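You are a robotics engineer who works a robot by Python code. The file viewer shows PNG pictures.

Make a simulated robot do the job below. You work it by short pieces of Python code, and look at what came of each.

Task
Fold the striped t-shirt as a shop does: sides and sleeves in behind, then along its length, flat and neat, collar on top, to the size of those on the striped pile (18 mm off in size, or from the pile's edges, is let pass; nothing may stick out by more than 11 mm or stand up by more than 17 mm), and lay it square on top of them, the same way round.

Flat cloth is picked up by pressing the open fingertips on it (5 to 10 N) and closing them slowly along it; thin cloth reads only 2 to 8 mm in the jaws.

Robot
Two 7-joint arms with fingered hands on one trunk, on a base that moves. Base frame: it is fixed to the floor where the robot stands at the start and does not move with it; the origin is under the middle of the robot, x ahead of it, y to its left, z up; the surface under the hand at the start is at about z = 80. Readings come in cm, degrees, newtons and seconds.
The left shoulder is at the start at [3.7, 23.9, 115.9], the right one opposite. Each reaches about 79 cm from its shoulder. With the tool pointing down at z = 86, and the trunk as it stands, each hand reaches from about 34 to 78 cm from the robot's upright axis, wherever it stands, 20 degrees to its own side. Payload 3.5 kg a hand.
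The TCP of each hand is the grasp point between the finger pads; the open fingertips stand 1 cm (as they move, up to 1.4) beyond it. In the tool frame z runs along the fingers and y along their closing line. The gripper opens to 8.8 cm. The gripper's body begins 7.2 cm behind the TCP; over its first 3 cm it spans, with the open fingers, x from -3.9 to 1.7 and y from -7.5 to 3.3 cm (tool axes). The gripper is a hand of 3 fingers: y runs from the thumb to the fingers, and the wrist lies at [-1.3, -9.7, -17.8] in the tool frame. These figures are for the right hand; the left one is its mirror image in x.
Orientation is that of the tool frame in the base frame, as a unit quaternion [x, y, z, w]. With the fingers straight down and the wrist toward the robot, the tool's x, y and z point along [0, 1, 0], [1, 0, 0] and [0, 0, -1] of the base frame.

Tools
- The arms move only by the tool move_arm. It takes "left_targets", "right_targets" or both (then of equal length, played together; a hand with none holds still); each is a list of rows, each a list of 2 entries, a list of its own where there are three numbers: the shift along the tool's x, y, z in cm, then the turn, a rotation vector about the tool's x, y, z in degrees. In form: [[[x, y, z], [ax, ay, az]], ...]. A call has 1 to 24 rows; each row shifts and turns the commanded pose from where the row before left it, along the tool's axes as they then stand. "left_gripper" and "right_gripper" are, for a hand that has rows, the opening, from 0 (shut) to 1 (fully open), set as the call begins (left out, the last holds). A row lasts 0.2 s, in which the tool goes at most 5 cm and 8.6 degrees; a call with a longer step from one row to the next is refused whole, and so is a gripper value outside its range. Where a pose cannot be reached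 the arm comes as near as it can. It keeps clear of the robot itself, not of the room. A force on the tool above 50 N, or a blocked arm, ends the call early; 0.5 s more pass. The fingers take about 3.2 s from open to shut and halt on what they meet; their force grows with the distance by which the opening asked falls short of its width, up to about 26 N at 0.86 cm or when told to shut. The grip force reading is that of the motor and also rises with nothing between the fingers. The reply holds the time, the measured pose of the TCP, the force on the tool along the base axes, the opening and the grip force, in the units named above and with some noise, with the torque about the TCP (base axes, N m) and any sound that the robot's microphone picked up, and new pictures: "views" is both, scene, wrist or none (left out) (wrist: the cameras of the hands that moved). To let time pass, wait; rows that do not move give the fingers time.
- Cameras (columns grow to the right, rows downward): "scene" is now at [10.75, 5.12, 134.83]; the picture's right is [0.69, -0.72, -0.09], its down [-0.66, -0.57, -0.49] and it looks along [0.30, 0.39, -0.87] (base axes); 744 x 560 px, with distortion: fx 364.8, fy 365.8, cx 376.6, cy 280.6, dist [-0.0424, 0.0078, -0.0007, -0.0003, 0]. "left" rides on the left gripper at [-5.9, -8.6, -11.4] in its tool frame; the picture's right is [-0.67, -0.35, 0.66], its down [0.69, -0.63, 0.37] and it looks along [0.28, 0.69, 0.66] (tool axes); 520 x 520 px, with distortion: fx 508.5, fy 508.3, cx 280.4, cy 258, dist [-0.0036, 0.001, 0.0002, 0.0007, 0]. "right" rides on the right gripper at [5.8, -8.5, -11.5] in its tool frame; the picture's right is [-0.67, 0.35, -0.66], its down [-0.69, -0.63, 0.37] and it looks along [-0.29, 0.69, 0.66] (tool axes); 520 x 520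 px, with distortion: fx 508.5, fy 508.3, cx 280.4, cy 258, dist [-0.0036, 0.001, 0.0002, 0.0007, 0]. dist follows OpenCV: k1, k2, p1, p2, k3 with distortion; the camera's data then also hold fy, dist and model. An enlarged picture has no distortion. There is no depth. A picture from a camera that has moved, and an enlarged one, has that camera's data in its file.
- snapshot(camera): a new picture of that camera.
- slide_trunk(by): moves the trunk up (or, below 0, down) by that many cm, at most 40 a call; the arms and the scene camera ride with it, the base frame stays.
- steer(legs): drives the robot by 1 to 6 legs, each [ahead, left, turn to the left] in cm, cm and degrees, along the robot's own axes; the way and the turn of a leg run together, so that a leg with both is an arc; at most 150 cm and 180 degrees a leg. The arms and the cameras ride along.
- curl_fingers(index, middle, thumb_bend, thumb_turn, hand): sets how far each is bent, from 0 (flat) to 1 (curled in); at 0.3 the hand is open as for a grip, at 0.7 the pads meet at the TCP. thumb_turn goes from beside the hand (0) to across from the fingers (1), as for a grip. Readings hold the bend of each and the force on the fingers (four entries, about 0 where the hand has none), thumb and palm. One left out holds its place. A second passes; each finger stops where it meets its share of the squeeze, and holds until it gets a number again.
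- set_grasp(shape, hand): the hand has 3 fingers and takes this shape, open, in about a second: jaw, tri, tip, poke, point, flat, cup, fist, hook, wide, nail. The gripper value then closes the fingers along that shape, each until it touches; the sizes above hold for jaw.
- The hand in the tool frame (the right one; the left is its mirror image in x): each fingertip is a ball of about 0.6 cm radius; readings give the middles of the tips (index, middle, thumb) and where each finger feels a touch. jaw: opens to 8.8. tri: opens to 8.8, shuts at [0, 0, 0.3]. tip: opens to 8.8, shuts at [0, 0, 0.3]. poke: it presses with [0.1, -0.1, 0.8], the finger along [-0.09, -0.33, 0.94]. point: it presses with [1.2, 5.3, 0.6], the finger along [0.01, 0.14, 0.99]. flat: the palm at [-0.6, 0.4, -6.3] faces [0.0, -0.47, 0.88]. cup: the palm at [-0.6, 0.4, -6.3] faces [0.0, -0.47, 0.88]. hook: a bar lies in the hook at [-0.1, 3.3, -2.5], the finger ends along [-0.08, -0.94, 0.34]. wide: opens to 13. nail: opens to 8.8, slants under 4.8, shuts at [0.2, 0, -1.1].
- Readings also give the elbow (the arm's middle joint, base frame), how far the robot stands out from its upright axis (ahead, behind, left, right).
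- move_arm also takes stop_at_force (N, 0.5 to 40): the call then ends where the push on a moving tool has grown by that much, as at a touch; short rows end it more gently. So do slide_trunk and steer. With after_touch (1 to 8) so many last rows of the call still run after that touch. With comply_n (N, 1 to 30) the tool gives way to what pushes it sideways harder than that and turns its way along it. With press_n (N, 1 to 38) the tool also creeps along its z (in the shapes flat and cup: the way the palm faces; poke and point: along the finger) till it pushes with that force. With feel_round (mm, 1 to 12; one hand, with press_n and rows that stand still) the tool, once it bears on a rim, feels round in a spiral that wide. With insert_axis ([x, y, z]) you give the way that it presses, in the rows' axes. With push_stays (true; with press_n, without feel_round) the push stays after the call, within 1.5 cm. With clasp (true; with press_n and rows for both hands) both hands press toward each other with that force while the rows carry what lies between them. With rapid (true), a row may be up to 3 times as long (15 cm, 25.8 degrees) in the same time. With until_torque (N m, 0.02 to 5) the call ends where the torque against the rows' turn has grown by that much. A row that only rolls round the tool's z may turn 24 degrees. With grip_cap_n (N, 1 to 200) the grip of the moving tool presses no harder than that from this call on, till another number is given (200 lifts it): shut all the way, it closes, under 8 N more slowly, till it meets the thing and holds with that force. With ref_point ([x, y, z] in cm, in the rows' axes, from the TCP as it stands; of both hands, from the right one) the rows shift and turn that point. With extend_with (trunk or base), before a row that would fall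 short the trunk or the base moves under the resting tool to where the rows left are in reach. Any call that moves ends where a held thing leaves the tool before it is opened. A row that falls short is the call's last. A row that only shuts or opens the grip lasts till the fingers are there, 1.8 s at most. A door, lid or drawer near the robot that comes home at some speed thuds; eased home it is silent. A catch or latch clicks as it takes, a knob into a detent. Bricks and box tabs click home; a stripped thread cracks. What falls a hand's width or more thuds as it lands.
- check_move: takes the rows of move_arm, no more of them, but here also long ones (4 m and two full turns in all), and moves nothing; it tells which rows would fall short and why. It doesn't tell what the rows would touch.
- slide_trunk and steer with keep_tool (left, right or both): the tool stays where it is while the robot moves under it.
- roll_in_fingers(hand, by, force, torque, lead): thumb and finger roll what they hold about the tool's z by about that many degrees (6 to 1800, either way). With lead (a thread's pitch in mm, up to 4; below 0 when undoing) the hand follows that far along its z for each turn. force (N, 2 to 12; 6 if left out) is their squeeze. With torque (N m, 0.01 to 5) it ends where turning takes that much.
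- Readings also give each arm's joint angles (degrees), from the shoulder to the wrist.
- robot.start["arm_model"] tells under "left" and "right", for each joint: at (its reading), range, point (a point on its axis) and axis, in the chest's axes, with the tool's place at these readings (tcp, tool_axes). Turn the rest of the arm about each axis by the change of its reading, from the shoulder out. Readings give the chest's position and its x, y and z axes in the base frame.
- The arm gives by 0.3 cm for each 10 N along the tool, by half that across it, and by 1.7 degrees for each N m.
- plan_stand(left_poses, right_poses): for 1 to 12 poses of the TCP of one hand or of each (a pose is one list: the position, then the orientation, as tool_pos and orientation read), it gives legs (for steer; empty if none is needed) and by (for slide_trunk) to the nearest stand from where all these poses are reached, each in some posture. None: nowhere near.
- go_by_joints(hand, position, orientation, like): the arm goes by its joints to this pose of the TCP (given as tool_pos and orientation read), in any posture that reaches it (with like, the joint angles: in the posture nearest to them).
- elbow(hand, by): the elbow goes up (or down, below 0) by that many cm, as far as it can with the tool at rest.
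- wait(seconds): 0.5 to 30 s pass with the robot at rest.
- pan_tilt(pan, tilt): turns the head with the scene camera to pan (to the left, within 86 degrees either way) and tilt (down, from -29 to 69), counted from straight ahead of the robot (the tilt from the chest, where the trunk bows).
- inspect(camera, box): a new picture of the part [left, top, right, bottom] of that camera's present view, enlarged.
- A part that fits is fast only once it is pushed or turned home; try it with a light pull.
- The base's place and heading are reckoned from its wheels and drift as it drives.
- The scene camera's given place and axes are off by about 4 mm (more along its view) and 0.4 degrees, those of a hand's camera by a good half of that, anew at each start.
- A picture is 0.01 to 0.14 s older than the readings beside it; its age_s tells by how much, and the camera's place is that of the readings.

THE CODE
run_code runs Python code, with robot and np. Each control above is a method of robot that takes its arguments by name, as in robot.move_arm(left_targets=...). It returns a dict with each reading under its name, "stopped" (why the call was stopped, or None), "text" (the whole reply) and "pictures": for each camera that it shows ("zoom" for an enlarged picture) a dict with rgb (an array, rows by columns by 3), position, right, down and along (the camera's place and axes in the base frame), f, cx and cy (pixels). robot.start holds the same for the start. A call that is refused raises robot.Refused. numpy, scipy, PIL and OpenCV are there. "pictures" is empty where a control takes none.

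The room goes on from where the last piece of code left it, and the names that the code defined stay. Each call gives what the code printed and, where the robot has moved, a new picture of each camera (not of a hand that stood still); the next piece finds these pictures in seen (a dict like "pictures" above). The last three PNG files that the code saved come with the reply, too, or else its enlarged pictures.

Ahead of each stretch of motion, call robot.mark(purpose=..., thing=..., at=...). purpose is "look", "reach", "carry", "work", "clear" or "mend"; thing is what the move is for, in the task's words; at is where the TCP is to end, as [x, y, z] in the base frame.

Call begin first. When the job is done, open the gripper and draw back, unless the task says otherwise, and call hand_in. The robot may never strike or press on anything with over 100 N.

Request:
begin()

```text
The code runs in /workdir/runs/start0.
time_s: 0.0
left_tool_pos: [32.78, 43.64, 102.96]
left_orientation: [0.708, 0.706, -0.001, -0.001]
left_wrist_force: [0.0, 0.0, 0.0]
left_torque: [0.0, 0.0, 0.0]
left_opening: 8.76
left_finger_force: 0.1
left_shape: jaw
left_bend: [0.3, 0.3, 0.3, 0.97]
left_finger forces: [0.0, 0.0, 0.0, 0.0, 0.0, 0.0]
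left_fingertips: [[-0.5, 4.91, 0.16], [0.88, 5.08, 0.34], [-0.01, -4.99, 0.08]]
left_joint angles: [-35.7, 75.4, 55.7, 132.8, 104.4, -84.1, 48.2]
left_elbow: [-3.4, 53.2, 113.1]
right_tool_pos: [46.73, 1.68, 102.4]
right_orientation: [0.708, 0.706, 0.0, 0.0]
right_wrist_force: [0.0, 0.0, 0.0]
right_torque: [0.0, 0.0, 0.0]
right_opening: 8.76
right_finger_force: 0.1
right_shape: jaw
right_bend: [0.3, 0.3, 0.3, 0.97]
right_finger forces: [0.0, 0.0, 0.0, 0.0, 0.0, 0.1]
right_fingertips: [[0.54, 4.88, 0.19], [-0.92, 4.91, 0.36], [-0.01, -5.07, 0.06]]
right_joint angles: [135.1, 33.1, -114.0, 110.4, -118.8, 65.1, -88.1]
right_elbow: [31.0, -22.5, 136.5]
trunk travel left (down, up): [-23.4, 22.0]
robot x, y, heading: [-0.06, 0.2, -0.2]
stands out: [53.0, 23.0, 59.0, 30.0]
chest position: [1.0, 0.1, 116.0]
chest axes: [[0.9916, -0.0001, -0.1297], [0.0, 1.0, -0.0009], [0.1297, 0.0008, 0.9916]]
head pan, tilt: [43.8, 55.4]
at 0 s; pictures: scene, right, left
```

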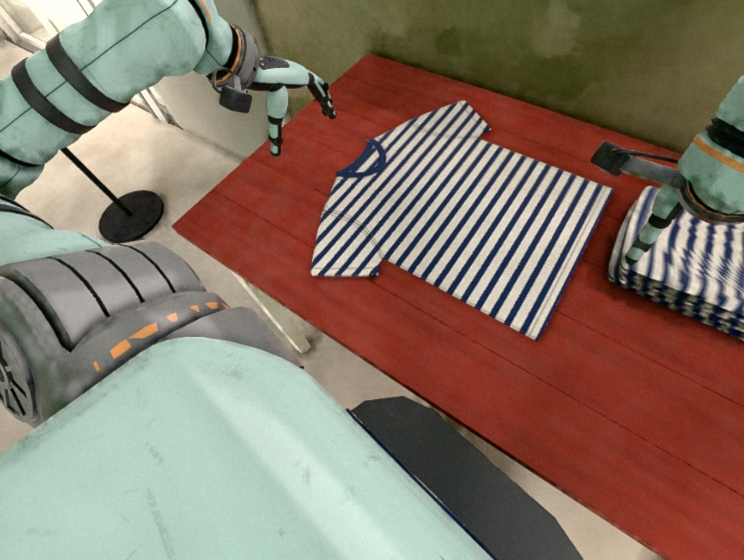

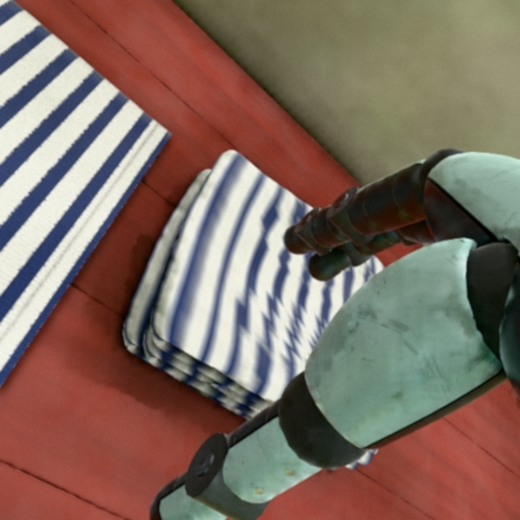

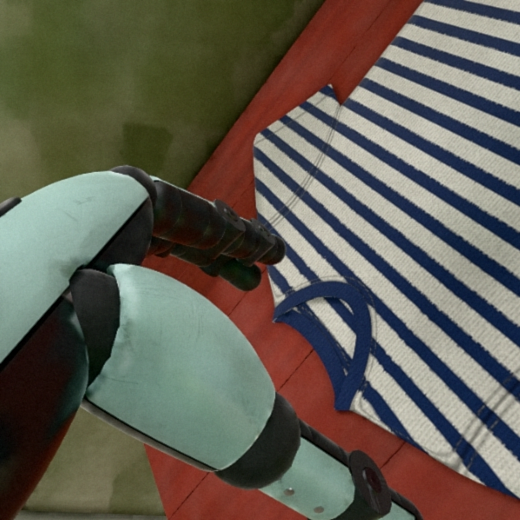

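```python
import cv2, json
from PIL import Image
st = robot.start
print(st.keys())
for k,p in st['pictures'].items():
    print(k, {kk:(vv if kk!='rgb' else vv.shape) for kk,vv in p.items()})
print(st['arm_model'])
r = robot.inspect(camera='scene', box=[280,70,640,350])
print({kk:(vv if kk!='rgb' else vv.shape) for kk,vv in r['pictures']['zoom'].items()})
r2 = robot.inspect(camera='scene', box=[544,150,744,350])
```

```text
dict_keys(['stopped', 'text', 'time_s', 'left_tool_pos', 'left_orientation', 'left_wrist_force', 'left_torque', 'left_opening', 'left_finger_force', 'left_shape', 'left_bend', 'left_finger forces', 'left_fingertips', 'left_joint angles', 'left_elbow', 'right_tool_pos', 'right_orientation', 'right_wrist_force', 'right_torque', 'right_opening', 'right_finger_force', 'right_shape', 'right_bend', 'right_finger forces', 'right_fingertips', 'right_joint angles', 'right_elbow', 'trunk travel left (down, up)', 'robot x, y, heading', 'stands out', 'chest position', 'chest axes', 'head pan, tilt', 'pictures', 'arm_model'])
scene {'position': array([ 10.75,   5.12, 134.83]), 'right': array([ 0.6861, -0.722 , -0.0891]), 'down': array([-0.6628, -0.5698, -0.4858]), 'along': array([ 0.3   ,  0.3924, -0.8695]), 'f': 364.8, 'cx': 376.6, 'cy': 280.6, 'fy': 365.8, 'dist': array([-0.0424,  0.0078, -0.0007, -0.0003,  0.    ]), 'model': 'radial', 'age_s': 0.023, 'rgb': (560, 744, 3)}
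right {'position': array([ 38.14,   7.5 , 113.84]), 'right': array([ 0.3469, -0.6707,  0.6556]), 'down': array([-0.6312, -0.684 , -0.3657]), 'along': array([ 0.6936, -0.2869, -0.6607]), 'f': 508.5, 'cx': 280.4, 'cy': 258.0, 'fy': 508.3, 'dist': array([-0.0036,  0.001 ,  0.0002,  0.0007,  0.    ]), 'model': 'radial', 'age_s': 0.02, 'rgb': (520, 520, 3)}
left {'position': array([ 24.24,  37.66, 114.39]), 'right': array([-0.3514, -0.6691, -0.6548]), 'down': array([-0.6281,  0.6872, -0.3652]), 'along': array([ 0.6944,  0.283 , -0.6618]), 'f': 508.5, 'cx': 280.4, 'cy': 258.0, 'fy': 508.3, 'dist': array([-0.0036,  0.001 ,  0.0002,  0.0007,  0.    ]), 'model': 'radial', 'age_s': 0.021, 'rgb': (520, 520, 3)}
{'left': {'at': [-35.74, 75.42, 55.73, 132.83, 104.43, -84.12, 48.2], 'range': [[-66.0, 170.0], [-23.0, 147.0], [-147.0, 147.0], [2.0, 144.0], [-164.0, 164.0], [-164.0, 164.0], [-172.0, 172.0]], 'point': [[3.9, 17.2, -0.1], [2.74, 23.83, 0.27], [-0.04, 32.31, -1.15], [-4.02, 53.09, -3.4], [4.76, 52.22, 0.36], [21.19, 44.73, 7.56], [25.04, 44.73, 3.64]], 'axis': [[0.0004, -0.9551, -0.2963], [0.8121, 0.1732, -0.5572], [0.3075, -0.9386, 0.1565], [0.3919, -0.0249, -0.9197], [-0.845, 0.3857, -0.3705], [-0.8124, -0.5752, -0.0959], [-0.7, 0.0001, 0.7141]], 'slides': [False, False, False, False, False, False, False], 'tcp': [33.09, 43.47, -8.82], 'tool_axes': [[0.0022, 1.0, 0.002], [0.9916, -0.0025, 0.1293], [0.1293, 0.0017, -0.9916]]}, 'right': {'at': [135.14, 33.13, -114.02, 110.39, -118.83, 65.13, -88.14], 'range': [[-66.0, 170.0], [-23.0, 147.0], [-147.0, 147.0], [2.0, 144.0], [-164.0, 164.0], [-164.0, 164.0], [-172.0, 172.0]], 'point': [[3.91, -17.4, -0.12], [5.31, -23.14, 3.12], [11.43, -23.69, 9.74], [27.06, -22.66, 24.15], [31.19, -14.9, 20.32], [35.09, 0.23, 8.74], [38.95,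 0.23, 4.82]], 'axis': [[-0.0002, -0.9556, 0.2947], [0.7095, -0.2078, -0.6734], [0.6775, -0.0616, 0.7329], [-0.5692, 0.5872, 0.5755], [0.2005, 0.778, -0.5954], [-0.2669, -0.0257, -0.9634], [0.7009, 0.0002, -0.7133]], 'slides': [False, False, False, False, False, False, False], 'tcp': [47.02, 1.51, -7.62], 'tool_axes': [[0.0018, 1.0, 0.0021], [0.9915, -0.002, 0.1304], [0.1304, 0.0018, -0.9915]]}}
{'position': array([ 10.75,   5.12, 134.83]), 'right': array([ 0.6861, -0.722 , -0.0891]), 'down': array([-0.6628, -0.5698, -0.4858]), 'along': array([ 0.3   ,  0.3924, -0.8695]), 'f': 715.7, 'cx': 201.1, 'cy': 425.0, 'age_s': 0.023, 'rgb': (564, 744, 3)}
at 0 s; pictures: 002_zoom.png, 003_zoom.png
```

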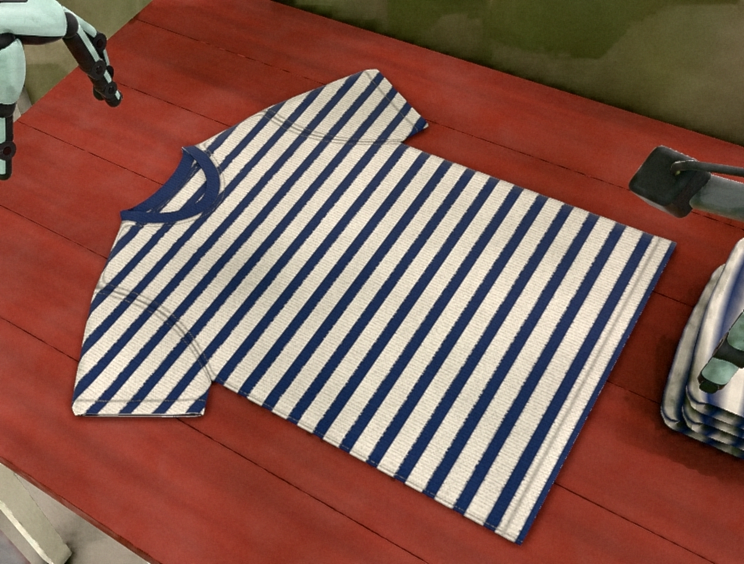

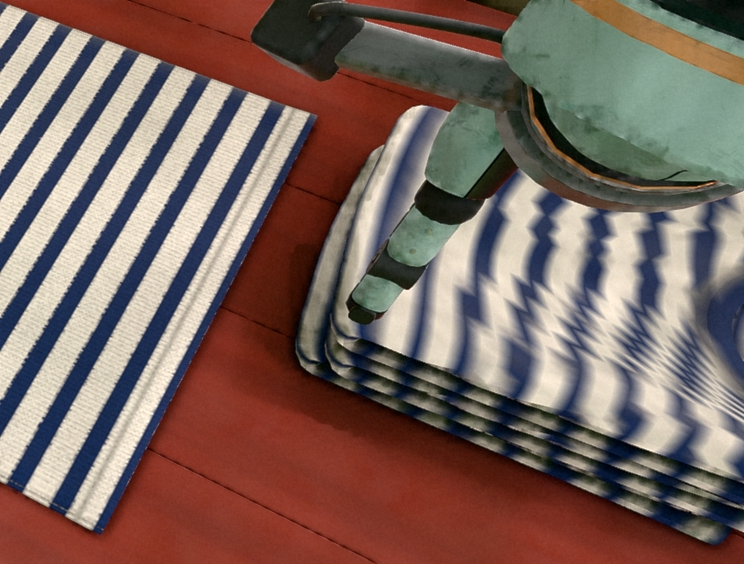

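```python
def save(p,name,scale=1):
    im=Image.fromarray(p['rgb'].astype(np.uint8))
    if scale!=1: im=im.resize((int(im.width*scale),int(im.height*scale)),Image.LANCZOS)
    im.save(name)
P0=st['pictures']
Z_shirt0=r['pictures']['zoom']
a=robot.inspect(camera='left', box=[240,250,420,430])['pictures']['zoom']
b=robot.inspect(camera='scene', box=[315,120,405,200])['pictures']['zoom']
save(a,'a.png'); save(b,'b.png')
robot.mark(purpose='look', thing='striped pile', at=[46.7,1.7,102.4])
r=robot.pan_tilt(pan=-5, tilt=55)
print(r['text'])
S1=r['pictures']['scene']
```

```text
time_s: 1.6
left_tool_pos: [32.8, 43.66, 102.99]
left_orientation: [0.708, 0.706, -0.001, -0.001]
left_wrist_force: [0.6, -0.2, 1.2]
left_torque: [-0.03, 0.18, 0.0]
left_opening: 8.76
left_finger_force: 0.0
left_shape: jaw
left_bend: [0.3, 0.3, 0.3, 0.97]
left_finger forces: [0.0, 0.0, 0.0, 0.1, 0.0, 0.0]
left_fingertips: [[-0.5, 4.91, 0.16], [0.88, 5.08, 0.34], [-0.01, -4.99, 0.08]]
left_joint angles: [-35.7, 75.5, 55.8, 132.7, 104.6, -84.1, 48.2]
left_elbow: [-3.4, 53.2, 113.1]
right_tool_pos: [46.71, 1.66, 102.42]
right_orientation: [0.708, 0.706, -0.001, -0.001]
right_wrist_force: [1.1, 0.3, -0.1]
right_torque: [-0.1, 0.09, -0.01]
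right_opening: 8.76
right_finger_force: 0.2
right_shape: jaw
right_bend: [0.3, 0.3, 0.3, 0.97]
right_finger forces: [0.0, 0.1, 0.1, 0.1, 0.0, 0.1]
right_fingertips: [[0.54, 4.88, 0.19], [-0.92, 4.91, 0.36], [-0.01, -5.07, 0.06]]
right_joint angles: [135.2, 33.2, -114.0, 110.4, -118.7, 65.2, -88.3]
right_elbow: [30.9, -22.6, 136.5]
trunk travel left (down, up): [-23.4, 22.0]
robot x, y, heading: [-0.06, 0.2, -0.2]
stands out: [53.0, 23.0, 59.0, 30.0]
chest position: [1.0, 0.1, 116.0]
chest axes: [[0.9916, -0.0001, -0.1297], [0.0, 1.0, -0.0008], [0.1297, 0.0008, 0.9916]]
head pan, tilt: [-5.0, 55.1]
at 2 s; pictures: scene, a.png, b.png
```

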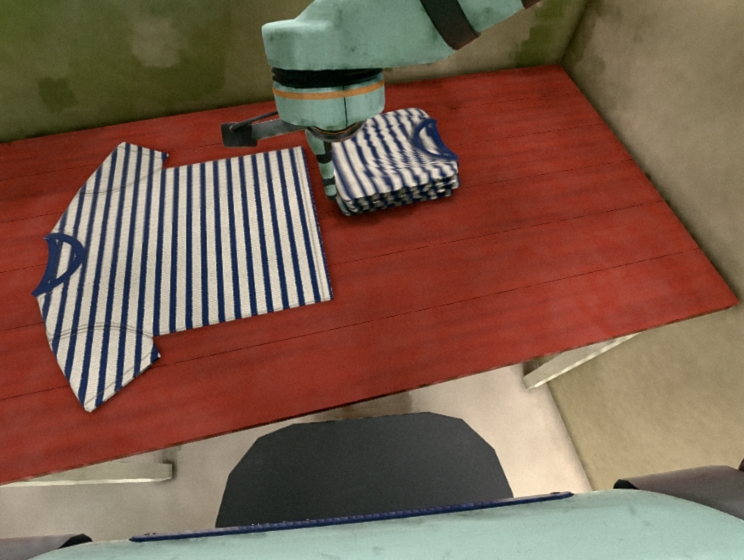

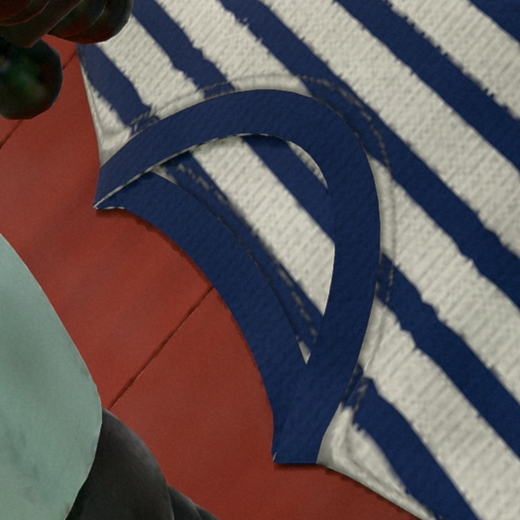

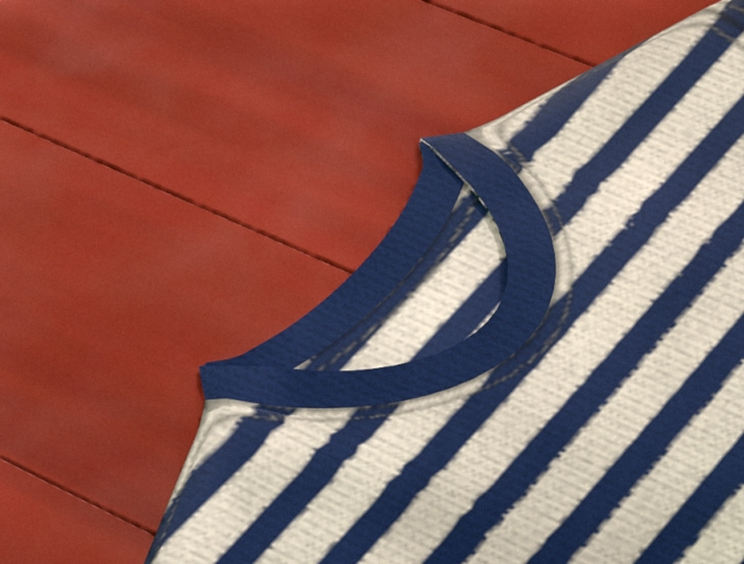

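```python
def K_of(p):
    return np.array([[p['f'],0,p['cx']],[0,p.get('fy',p['f']),p['cy']],[0,0,1.]]), np.array(p.get('dist',np.zeros(5)),float)
def R_of(p): return np.array([p['right'],p['down'],p['along']],float)
def proj(p,X):
    X=np.atleast_2d(np.array(X,float)); K,d=K_of(p)
    c=(X-p['position'])@R_of(p).T
    x=c[:,0]/c[:,2]; y=c[:,1]/c[:,2]; r2=x*x+y*y
    rad=1+d[0]*r2+d[1]*r2**2+d[4]*r2**3
    xd=x*rad+2*d[2]*x*y+d[3]*(r2+2*x*x); yd=y*rad+d[2]*(r2+2*y*y)+2*d[3]*x*y
    uv=np.stack([K[0,0]*xd+K[0,2],K[1,1]*yd+K[1,2]],1)
    uv[(c[:,2]<=0)|(r2>3)]=-1e4
    return uv
def ray(p,uv):
    K,d=K_of(p)
    n=cv2.undistortPoints(np.array(uv,float).reshape(-1,1,2),K,d).reshape(-1,2)
    v=np.c_[n,np.ones(len(n))]@R_of(p)
    return v/np.linalg.norm(v,axis=1,keepdims=True)
def onz(p,uv,z):
    v=ray(p,uv); o=np.array(p['position']); t=(z-o[2])/v[:,2]
    return o+v*t[:,None]
def tri(obs):
    A=np.zeros((3,3)); b=np.zeros(3)
    for p,uv in obs:
        v=ray(p,[uv])[0]; M=np.eye(3)-np.outer(v,v); A+=M; b+=M@p['position']
    X=np.linalg.solve(A,b)
    return X,[np.round(proj(p,X)[0]-uv,1) for p,uv in obs]
def ortho(p,z,xr=(20,90),yr=(-40,70),s=9,grid=5,name=None):
    # top view: up = +x, left = +y
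    H=int((xr[1]-xr[0])*s); W=int((yr[1]-yr[0])*s)
    jj,ii=np.meshgrid(np.arange(W),np.arange(H))
    X=np.stack([xr[1]-ii/s, yr[1]-jj/s, np.full(ii.shape,z,float)],-1).reshape(-1,3)
    uv=proj(p,X).reshape(H,W,2).astype(np.float32)
    im=cv2.remap(p['rgb'].astype(np.uint8),uv[...,0],uv[...,1],cv2.INTER_CUBIC)
    im=np.ascontiguousarray(im)
    if grid:
        ov=im.copy()
        for x in np.arange(np.ceil(xr[0]/grid)*grid,xr[1]+.01,grid):
            i=int(round((xr[1]-x)*s)); cv2.line(ov,(0,i),(W,i),(0,255,0),1); cv2.putText(im,'%g'%x,(2,i-2),0,0.42,(255,255,0),1); cv2.putText(ov,'%g'%x,(2,i-2),0,0.42,(255,255,0),1)
        for y in np.arange(np.ceil(yr[0]/grid)*grid,yr[1]+.01,grid):
            j=int(round((yr[1]-y)*s)); cv2.line(ov,(j,0),(j,H),(0,255,0),1); cv2.putText(im,'%g'%y,(j+2,12),0,0.42,(255,255,0),1); cv2.putText(ov,'%g'%y,(j+2,12),0,0.42,(255,255,0),1)
        im=cv2.addWeighted(im,0.65,ov,0.35,0)
    if name: Image.fromarray(im).save(name)
    return im
print(tri([(P0['scene'],(612.5,188.5)),(S1,(302,146.5)),(P0['right'],(170.5,133))]))
print(tri([(P0['scene'],(466,100)),(S1,(125,142)),(P0['left'],(256,135))]))
print(tri([(P0['scene'],(492,130)),(S1,(168,153)),(P0['left'],(332,84))]))
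print(tri([(P0['scene'],(335.5,173)),(S1,(32,292)),(P0['left'],(335,410))]))
ortho(S1,80,yr=(-60,70),s=8,name='a.png')
ortho(P0['scene'],80,yr=(-20,80),s=9,name='b.png')
Zp=robot.inspect(camera='scene', box=[320,90,480,230])['pictures']['zoom']; save(Zp,'c.png')
```

```text
(array([73.08926701,  9.03903417, 80.93762551]), [array([ 2.5, -0.9]), array([ 0.2, -1.1]), array([-7. ,  1.4])])
(array([78.15125692, 46.92533459, 80.38159628]), [array([ 0.3, -0.5]), array([-0.4, -0.1]), array([1.1, 0.6])])
(array([73.27774587, 36.50413992, 80.53509259]), [array([ 0.2, -1.8]), array([1. , 1.6]), array([ 0.1, -0.1])])
(array([43.38509302, 54.79633549, 79.72973793]), [array([ 0.8, -1.8]), array([0.7, 1.5]), array([1.2, 1.5])])
at 2 s; pictures: a.png, b.png, c.png
```

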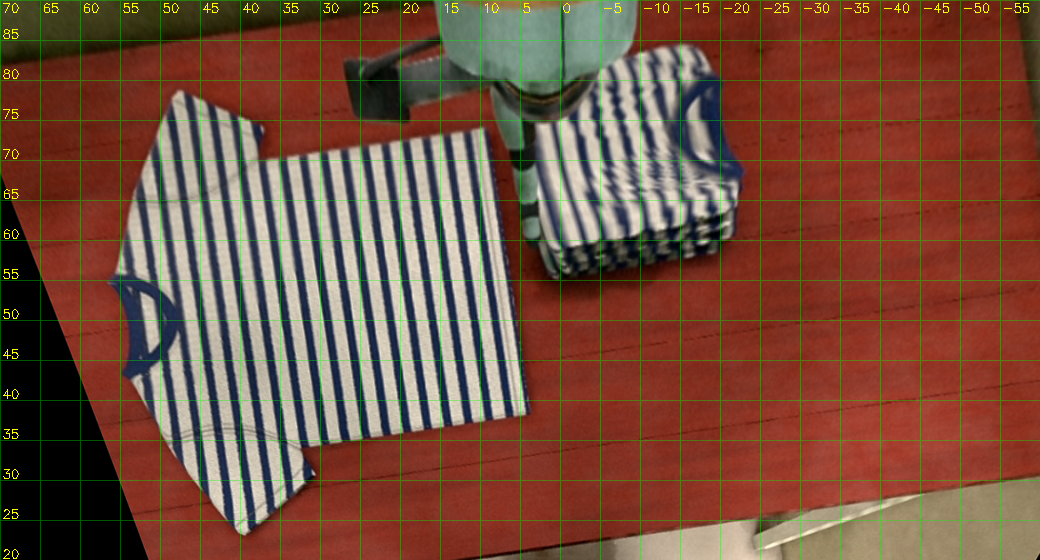

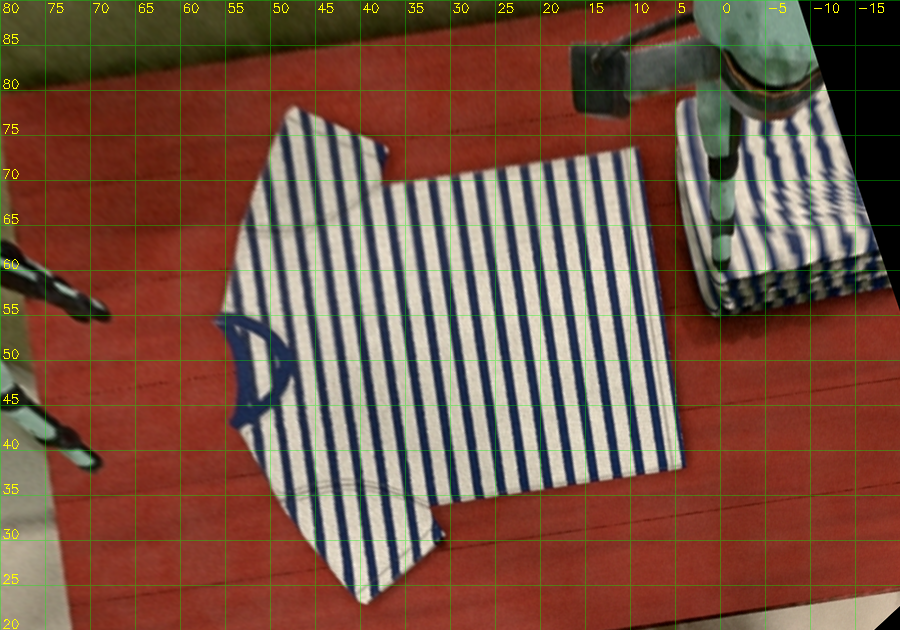

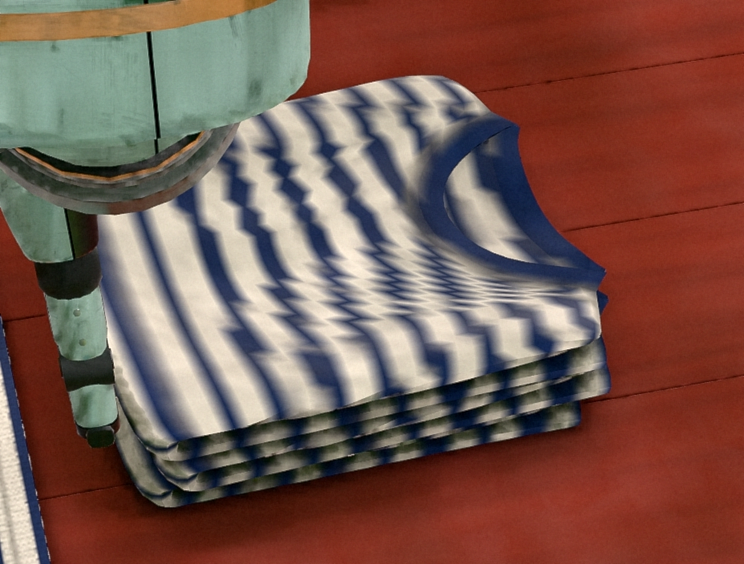

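```python
Zr=robot.inspect(camera='right', box=[100,130,420,480])['pictures']['zoom']; save(Zr,'a.png',1.8)
ortho(Zp,80,xr=(50,85),yr=(-28,8),s=22,grid=2,name='b.png')
ortho(Zp,85,xr=(50,85),yr=(-28,8),s=22,grid=2,name='c.png')
print(Zr['rgb'].shape)
```

```text
(520, 520, 3)
at 2 s; pictures: a.png, b.png, c.png
```

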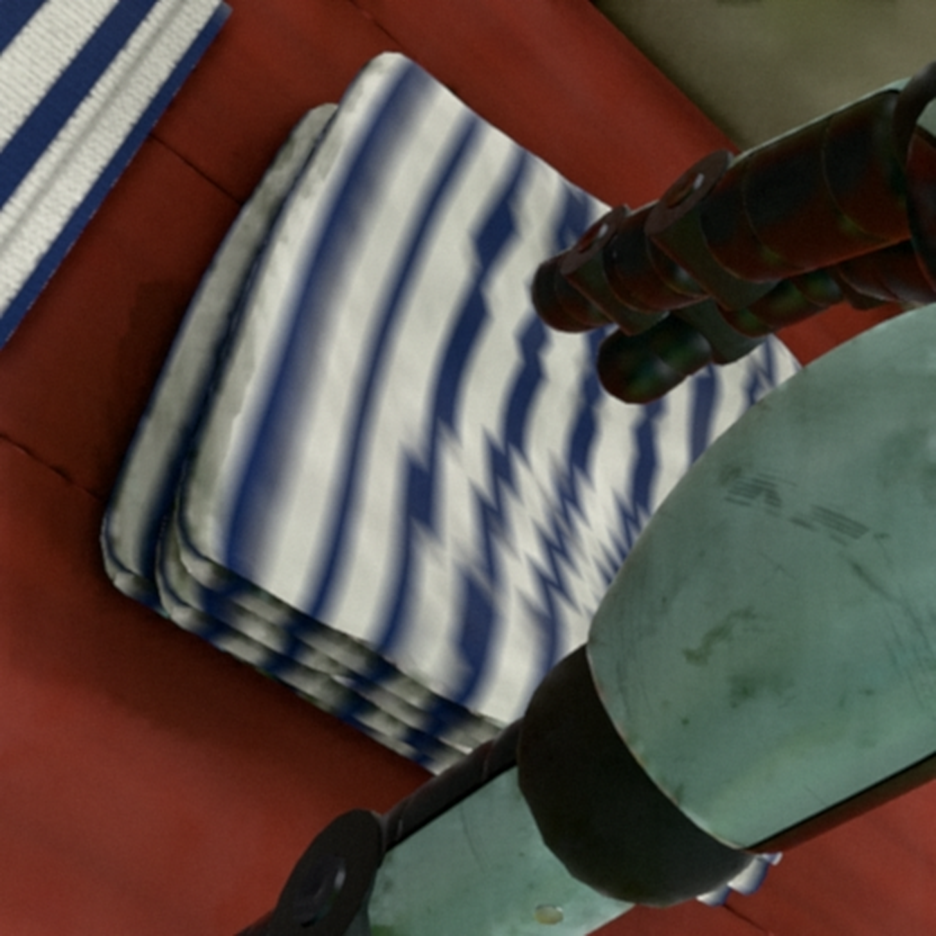

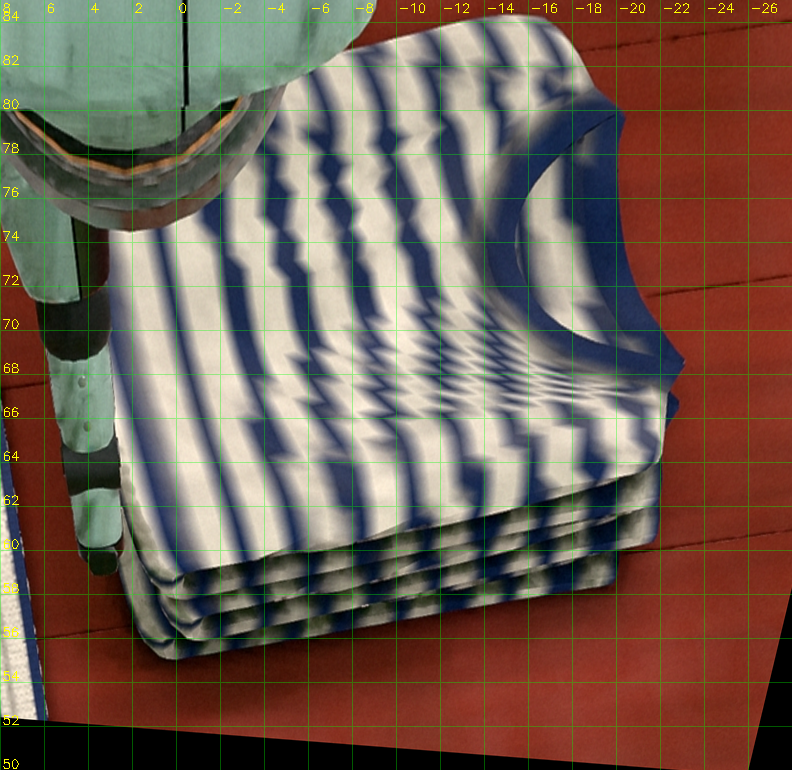

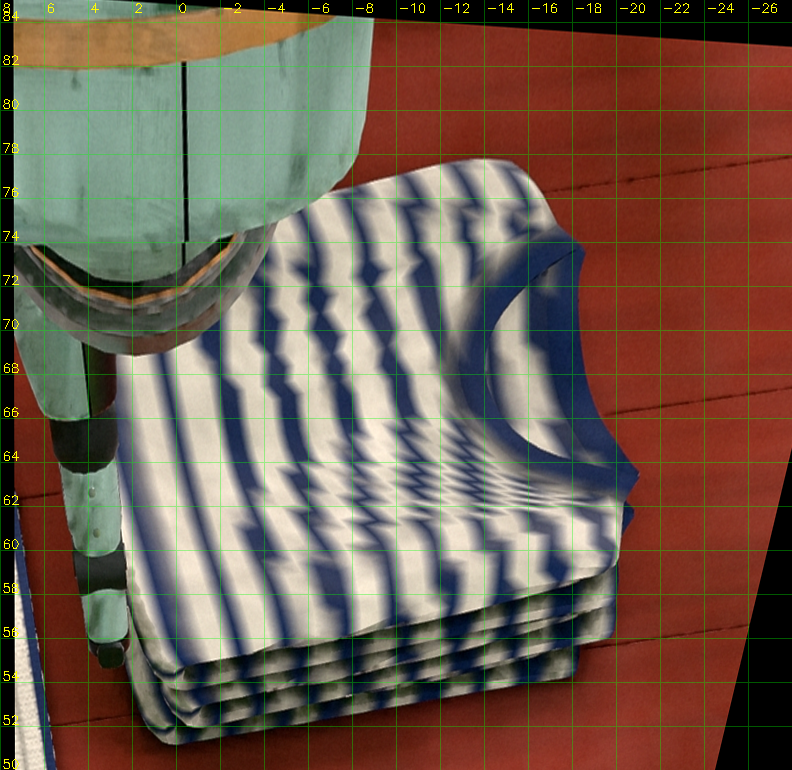

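```python
Zp0=r2['pictures']['zoom']
q=lambda u,v:(u/1.8,v/1.8)
for obs in [[(Zr,q(235,572)),(Zp,(183,438))],[(Zr,q(315,615)),(Zp,(240,427))],[(Zr,q(385,652)),(Zp,(287,417)),(Zp0,(462,373))],[(Zr,q(465,700)),(Zp,(343,404))],[(Zr,q(408,62)),(Zp0,(438,112))],[(Zr,q(120,585)),(Zp,(165,506)),(Zp0,(312,375))],[(Zr,q(230,8)),(Zp0,(316,116))]]:
    X,e=tri(obs); print(X.round(2),e)
for z in (84,84.5,85):
    print(z, onz(Zp,[(183,438),(598,338),(606,272),(519,127),(440,76),(240,122)],z).round(1).tolist())
    print(z, onz(Zr,[q(190,550),q(385,52),q(408,62),q(605,205),q(500,722)],z).round(1).tolist())
print(onz(Z_shirt0,[(676,243),(520,544),(213,378),(205,414),(74,414),(121,214),(184,148),(375,69),(428,125),(404,143),(98,286),(268,110)],80.2).round(1))
```

```text
[54.52 -0.79 85.82] [array([-7.3,  2. ]), array([ 3.6, -6.4])]
[55.33 -3.3  85.38] [array([-6.7,  2.3]), array([ 3.1, -6.6])]
[55.74 -5.34 85.31] [array([-10.6,   3.2]), array([ 1.9, -5.4]), array([ 6.1, -1.4])]
[55.93 -7.86 85.93] [array([-7.7,  3.7]), array([ 3. , -8.7])]
[74.87  3.33 83.69] [array([-4.8,  4.4]), array([ 4.8, -5.8])]
[5.540e+01 2.000e-02 7.971e+01] [array([-10.6,   2. ]), array([ 8.8, -1.6]), array([ 2.1, -5.7])]
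[81.92  9.27 73.14] [array([-5.9, -0.8]), array([ 6.7, -1.4])]
84 [[55.7, -0.6, 84.0], [60.2, -20.3, 84.0], [64.4, -21.5, 84.0], [74.8, -18.9, 84.0], [79.0, -15.4, 84.0], [76.2, -4.7, 84.0]]
84 [[55.5, -0.3, 84.0], [74.6, 4.1, 84.0], [75.1, 3.3, 84.0], [77.9, -5.7, 84.0], [57.8, -10.6, 84.0]]
84.5 [[55.3, -0.6, 84.5], [59.7, -20.1, 84.5], [63.9, -21.3, 84.5], [74.2, -18.8, 84.5], [78.3, -15.3, 84.5], [75.5, -4.7, 84.5]]
84.5 [[55.2, -0.1, 84.5], [74.0, 4.2, 84.5], [74.5, 3.4, 84.5], [77.2, -5.5, 84.5], [57.5, -10.3, 84.5]]
85 [[54.9, -0.6, 85.0], [59.3, -19.9, 85.0], [63.3, -21.1, 85.0], [73.5, -18.6, 85.0], [77.6, -15.1, 85.0], [74.9, -4.6, 85.0]]
85 [[55.0, -0.0, 85.0], [73.4, 4.2, 85.0], [73.9, 3.5, 85.0], [76.6, -5.3, 85.0], [57.2, -10.0, 85.0]]
[[73.4  9.1 80.2]
 [38.1  3.8 80.2]
 [33.9 32.3 80.2]
 [30.6 30.3 80.2]
 [22.9 39.3 80.2]
 [42.7 54.  80.2]
 [54.2 55.8 80.2]
 [77.7 47.2 80.2]
 [73.3 36.8 80.2]
 [69.4 37.1 80.2]
 [34.4 48.6 80.2]
 [64.7 52.5 80.2]]
at 2 s; pictures: none, as the robot has not moved
```

```python
a=robot.inspect(camera='scene', box=[60,320,184,420])['pictures']['zoom']; save(a,'a.png')
b=robot.inspect(camera='scene', box=[250,240,374,340])['pictures']['zoom']; save(b,'b.png')
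c=robot.inspect(camera='right', box=[0,260,130,390])['pictures']['zoom']; save(c,'c.png')
print('legs',onz(S1,[(527,385),(170,472)],0).round(1), onz(P0['scene'],[(303,347)],0).round(1))
print('table',onz(S1,[(739,303),(560,66),(0,484),(0,143),(370,405)],80).round(1), onz(P0['scene'],[(173,227),(366,54)],80).round(1))
print('base', onz(S1,[(430,411),(300,419),(228,475),(490,448)],25).round(1))
```

```text
legs [[ 35.1 -59.6   0. ]
 [ 16.9  66.1   0. ]] [[16.5 67.5  0. ]]
table [[ 31.7 -65.4  80. ]
 [ 98.4 -55.4  80. ]
 [ 14.5  49.4  80. ]
 [ 81.   75.   80. ]
 [ 21.1  -1.   80. ]] [[11.5 70.1 80. ]
 [78.7 80.5 80. ]]
base [[ 26.3 -18.5  25. ]
 [ 27.2  18.7  25. ]
 [ 14.3  38.   25. ]
 [ 15.  -33.7  25. ]]
at 2 s; pictures: a.png, b.png, c.png
```

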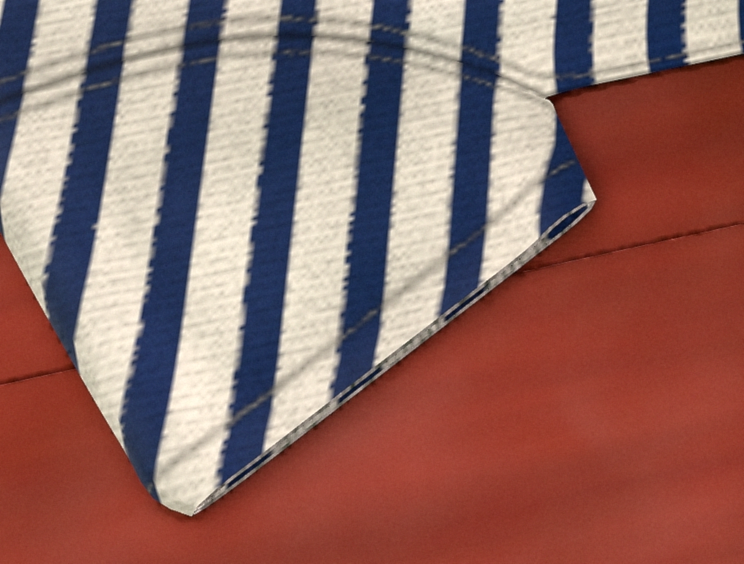

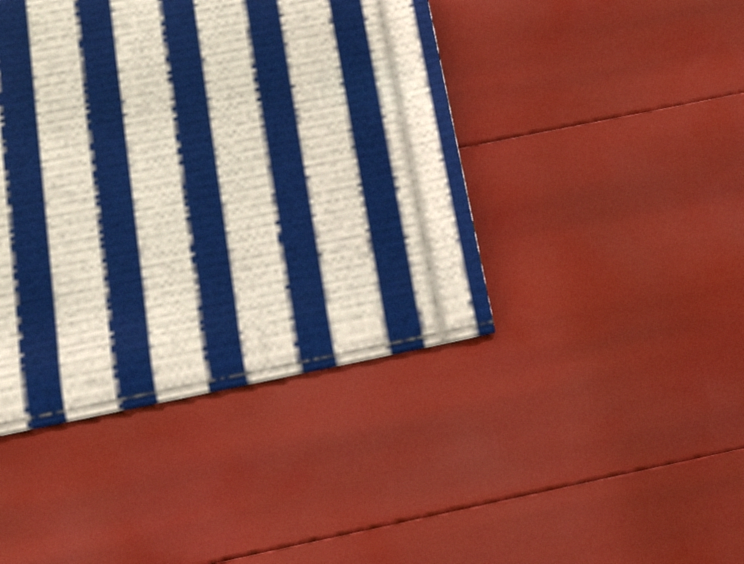

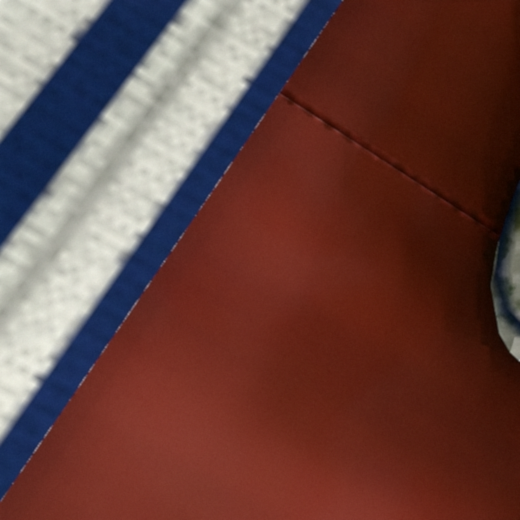

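```python
from scipy.spatial.transform import Rotation as Rot, Slerp
from scipy.optimize import least_squares
AM=st['arm_model']
def fk(hand,q,pts=False):
    m=AM[hand]; R=np.eye(3); t=np.zeros(3); P=[]
    for i in range(7):
        a=np.array(m['axis'][i]); a=a/np.linalg.norm(a); p=np.array(m['point'][i])
        P.append(R@p+t)
        Ri=Rot.from_rotvec(a*np.radians(q[i]-m['at'][i])).as_matrix()
        t=R@(p-Ri@p)+t; R=R@Ri
    pos=R@np.array(m['tcp'])+t; Rt=R@np.array(m['tool_axes']).T
    return (pos,Rt,np.array(P)) if pts else (pos,Rt)
def ik(hand,pos,Rt,q0,w=0.002):
    m=AM[hand]; lo=np.array(m['range'])[:,0]+2; hi=np.array(m['range'])[:,1]-2
    q0=np.clip(q0,lo+.01,hi-.01)
    def f(q):
        p,R=fk(hand,q)
        return np.r_[p-pos,20*Rot.from_matrix(Rt.T@R).as_rotvec(),w*(q-q0)]
    s=least_squares(f,q0,bounds=(lo,hi),max_nfev=60)
    return s.x,np.linalg.norm(s.fun[:6])
R0=np.array([[0,1,0],[1,0,0],[0,0,-1.]]).T
def Rz(a): return Rot.from_euler('z',a,degrees=True).as_matrix()
def Ry(a): return Rot.from_euler('y',a,degrees=True).as_matrix()
def Rx(a): return Rot.from_euler('x',a,degrees=True).as_matrix()
def ori(yaw=0,fwd=0,side=0):
    # fwd>0: fingers lean toward the hand's own +y (away from the wrist side); side: lean about the closing line
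    return Rz(yaw)@Ry(-fwd)@Rx(side)@R0
Cp=np.array([1.0,0.1,116.0]); Cr=np.array(st['chest axes']).T
def reach(hand,p,Rt,q0=None,Cp=Cp,Cr=Cr):
    q0=np.array(AM[hand]['at']) if q0 is None else q0
    q,e=ik(hand,Cr.T@(np.array(p)-Cp),Cr.T@Rt,q0)
    P=fk(hand,q,True)[2]@Cr.T+Cp
    return q,e,P[3]
for hand,sg in(('left',1),('right',-1)):
    q=None
    for p,f in [((55,22,90),0),((66,22,81),0),((66,22,100),10),((66,22,119),25),((55,22,105),25),((45,22,90),30),((38,22,82),30),((50,22,90),10),((70,14,81),0),((75,14,81),0)]:
        q,e,el=reach(hand,(p[0],sg*p[1],p[2]),ori(0,f),q); print(hand,p,f,'err %.2f'%e,q.round(0),el.round(0))
```

```text
left (55, 22, 90) 0 err 0.01 [  39.   37.  -20.  106.   61. -106.   70.] [24. 39. 96.]
left (66, 22, 81) 0 err 0.00 [ 52.  29. -28.  65.  47. -72.  48.] [29. 33. 98.]
left (66, 22, 100) 10 err 0.00 [ 58.  37. -21.  86.  58. -95.  60.] [ 31.  36. 103.]
left (66, 22, 119) 25 err 0.00 [  73.   41.  -15.   91.   62. -104.   63.] [ 34.  36. 111.]
left (55, 22, 105) 25 err 0.00 [  43.   43.  -14.  124.   54. -106.   75.] [25. 41. 99.]
left (45, 22, 90) 30 err 0.00 [ 11.  47. -28. 137.  12. -79.  81.] [10. 45. 94.]
left (38, 22, 82) 30 err 0.00 [ -4.  48. -37. 135. -14. -67.  89.] [ 2. 45. 94.]
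left (50, 22, 90) 10 err 0.00 [ 32.  50. -29. 123.  51. -95.  82.] [20. 45. 98.]
left (70, 14, 81) 0 err 0.00 [ 66.  18. -39.  42.  46. -62.  49.] [ 34.  26. 103.]
left (75, 14, 81) 0 err 2.14 [ 78.  10. -42.  11.  53. -43.  32.] [ 36.  19. 107.]
right (55, 22, 90) 0 err 0.00 [ 113.   59. -129.  107. -143.   42.  -91.] [ 31. -39. 127.]
right (66, 22, 81) 0 err 0.00 [  94.   41. -123.   65. -118.   27. -113.] [ 36. -33. 117.]
right (66, 22, 100) 10 err 0.00 [ 116.   56. -123.   87. -125.   37. -110.] [ 32. -37. 129.]
right (66, 22, 119) 25 err 0.00 [ 135.   65. -122.   92. -125.   44. -116.] [ 26. -39. 136.]
right (55, 22, 105) 25 err 1.15 [ 114.   79. -109.  124. -162.   63. -100.] [ 24. -45. 129.]
right (45, 22, 90) 30 err 7.00 [  -1.   42.   -3.  130. -162.   50. -170.] [  4. -44.  93.]
right (38, 22, 82) 30 err 6.91 [ -20.   33.   -7.  127. -162.   24. -170.] [ -6. -40.  92.]
right (50, 22, 90) 10 err 1.87 [  94.   72. -106.  122. -162.   62.  -99.] [ 27. -45. 122.]
right (70, 14, 81) 0 err 0.01 [  81.   26.  -89.   42. -126.   46. -142.] [ 36. -27. 109.]
right (75, 14, 81) 0 err 2.12 [  82.   12.  -86.   11. -108.   38. -165.] [ 36. -20. 108.]
at 2 s; pictures: none, as the robot has not moved
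```

```python
print('lamp base',onz(P0['scene'],[(130,217)],1).round(0),'pole at z~60', onz(P0['scene'],[(66,152)],45).round(0))
TH=8.5
def T2B(p): return Rz(TH)@np.array(p,float)
def B2T(p): return np.array(p,float)@Rz(TH)
q=np.array([39,37,-20,106,61,-106,70.])
for p,f in [((64,22,92),0),((66,22,81),0),((70,22,100),20),((78,22,119),45),((55,22,100),35),((45,22,90),30),((37,22,82),30),((50,22,90),10),((66,22,81),0)]:
    q,e,el=reach('right',(p[0],-p[1],p[2]),ori(0,f),q); print(p,f,'err %.2f'%e,q.round(0),el.round(0))
print(B2T(onz(Z_shirt0,[(676,243),(520,544),(213,378),(205,414),(74,414),(121,214),(184,148),(375,69),(428,125),(404,143),(98,286),(268,110)],80.2)).round(1))
```

```text
lamp base [[  0. 189.   1.]] pole at z~60 [[  2. 185.  45.]]
(64, 22, 92) 0 err 0.00 [ 54.  33. -21.  82.  59. -96.  58.] [ 30. -35. 101.]
(66, 22, 81) 0 err 0.00 [ 51.  29. -28.  65.  47. -72.  48.] [ 29. -33.  98.]
(70, 22, 100) 20 err 0.00 [ 58.  35. -21.  81.  44. -78.  53.] [ 31. -35. 103.]
(78, 22, 119) 45 err 0.00 [ 76.  35. -21.  66.  30. -56.  47.] [ 35. -33. 111.]
(55, 22, 100) 35 err 0.00 [ 28.  35. -14. 126.  28. -84.  63.] [ 19. -39.  93.]
(45, 22, 90) 30 err 0.00 [  6.  36. -20. 137.  13. -77.  66.] [  7. -41.  90.]
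(37, 22, 82) 30 err 0.00 [-13.  37. -27. 136. -15. -58.  73.] [ -3. -41.  92.]
(50, 22, 90) 10 err 0.00 [  26.   37.  -18.  123.   48. -102.   71.] [ 18. -40.  93.]
(66, 22, 81) 0 err 0.00 [ 51.  27. -24.  65.  45. -73.  46.] [ 29. -33.  98.]
[[74.  -1.9 80.2]
 [38.2 -1.9 80.2]
 [38.3 27.  80.2]
 [34.8 25.4 80.2]
 [28.5 35.5 80.2]
 [50.2 47.1 80.2]
 [61.8 47.2 80.2]
 [83.9 35.2 80.2]
 [78.  25.5 80.2]
 [74.2 26.5 80.2]
 [41.2 43.  80.2]
 [71.8 42.3 80.2]]
at 2 s; pictures: none, as the robot has not moved
```

```python
def brief(r):
    s='t=%.1f stopped=%s base=%s trunk=%s\n'%(r['time_s'],r['stopped'],r.get('robot x, y, heading'),r.get('trunk travel left (down, up)'))
    for h in('left','right'):
        s+=' %s T=%s F=%s open=%s gf=%s ff=%s q=%s\n'%(h[0],B2T(r[h+'_tool_pos']).round(2).tolist(),list(r[h+'_wrist_force']),r[h+'_opening'],r[h+'_finger_force'],list(r[h+'_finger forces']),np.round(r[h+'_joint angles']).astype(int).tolist())
    print(s)
robot.mark(purpose='reach', thing='striped t-shirt', at=T2B([66,-0.2,81]).round(1).tolist())
last=robot.steer(legs=[[-1.6,21.0,8.7]])
print(last['text'])
S2=last['pictures']['scene']
```

```text
time_s: 3.6
left_tool_pos: [22.61, 69.05, 102.91]
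left_orientation: [0.652, 0.758, -0.001, 0.0]
left_wrist_force: [1.0, -0.9, 1.8]
left_torque: [0.18, 0.38, -0.1]
left_opening: 8.76
left_finger_force: 0.0
left_shape: jaw
left_bend: [0.3, 0.3, 0.3, 0.97]
left_finger forces: [0.0, 0.1, 0.0, 0.0, 0.0, 0.0]
left_fingertips: [[-0.5, 4.91, 0.16], [0.88, 5.08, 0.34], [-0.01, -4.99, 0.08]]
left_joint angles: [-35.8, 75.4, 55.8, 132.8, 104.5, -84.1, 48.1]
left_elbow: [-14.6, 72.8, 113.1]
right_tool_pos: [42.82, 29.68, 102.44]
right_orientation: [0.652, 0.758, -0.001, 0.001]
right_wrist_force: [1.8, -0.5, 0.2]
right_torque: [0.06, 0.12, -0.01]
right_opening: 8.76
right_finger_force: 0.0
right_shape: jaw
right_bend: [0.3, 0.3, 0.3, 0.97]
right_finger forces: [0.0, 0.0, 0.1, 0.0, 0.0, 0.1]
right_fingertips: [[0.54, 4.88, 0.19], [-0.92, 4.91, 0.36], [-0.01, -5.07, 0.06]]
right_joint angles: [135.2, 33.1, -114.0, 110.4, -118.7, 65.2, -88.3]
right_elbow: [31.0, 3.2, 136.5]
trunk travel left (down, up): [-23.4, 22.0]
robot x, y, heading: [-3.07, 20.96, 8.9]
stands out: [53.0, 24.0, 60.0, 30.0]
chest position: [-2.13, 21.18, 116.0]
chest axes: [[0.98, 0.1509, -0.1295], [-0.1524, 0.9883, -0.002], [0.1277, 0.0217, 0.9916]]
head pan, tilt: [-5.0, 55.1]
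at 4 s; pictures: scene, right, left
```

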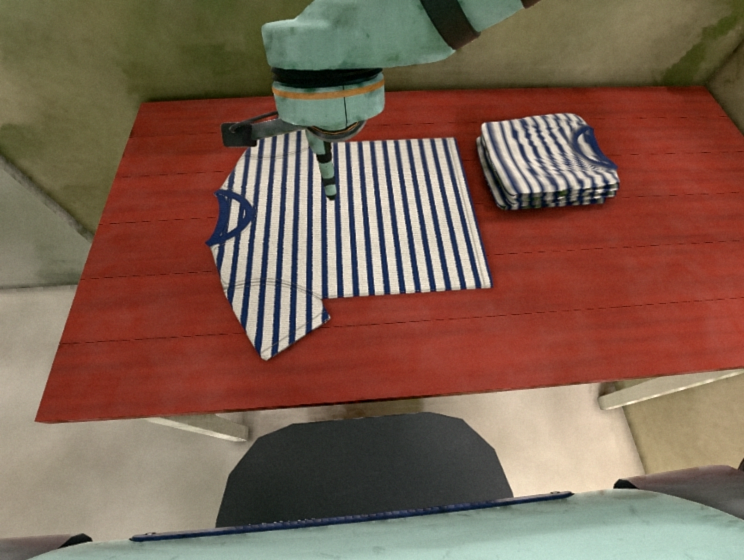

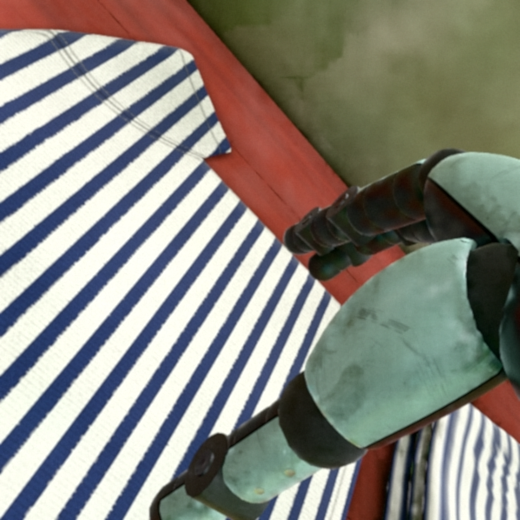

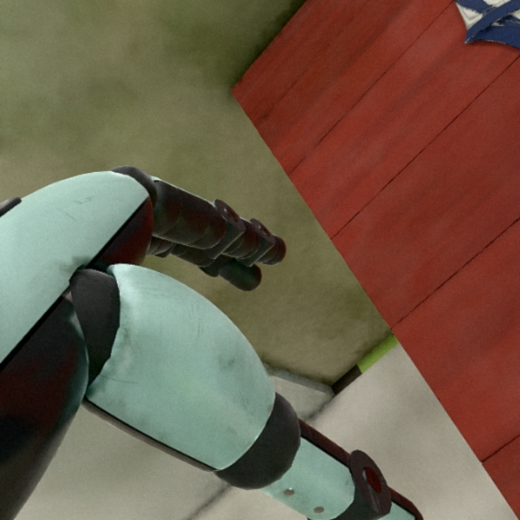

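```python
def orthoT(p,z,xr=(20,90),yr=(-40,70),s=9,grid=5,name=None):
    pp=dict(p); 
    for k in('position','right','down','along'): pp[k]=B2T(p[k])
    return ortho(pp,z,xr,yr,s,grid,name)
def zoom(cam,box): return robot.inspect(camera=cam,box=[int(b) for b in box])['pictures']['zoom']
Zp2=zoom('scene',[468,100,628,220]); save(Zp2,'a.png',1.5)
orthoT(Zp2,84.7,xr=(50,80),yr=(-34,-2),s=28,grid=2,name='b.png')
Zs2=zoom('scene',[190,110,510,370])
orthoT(Zs2,80.2,xr=(25,85),yr=(-6,52),s=16,grid=2,name='c.png')
W2=dict(seen)
```

```text
at 4 s; pictures: a.png, b.png, c.png
```

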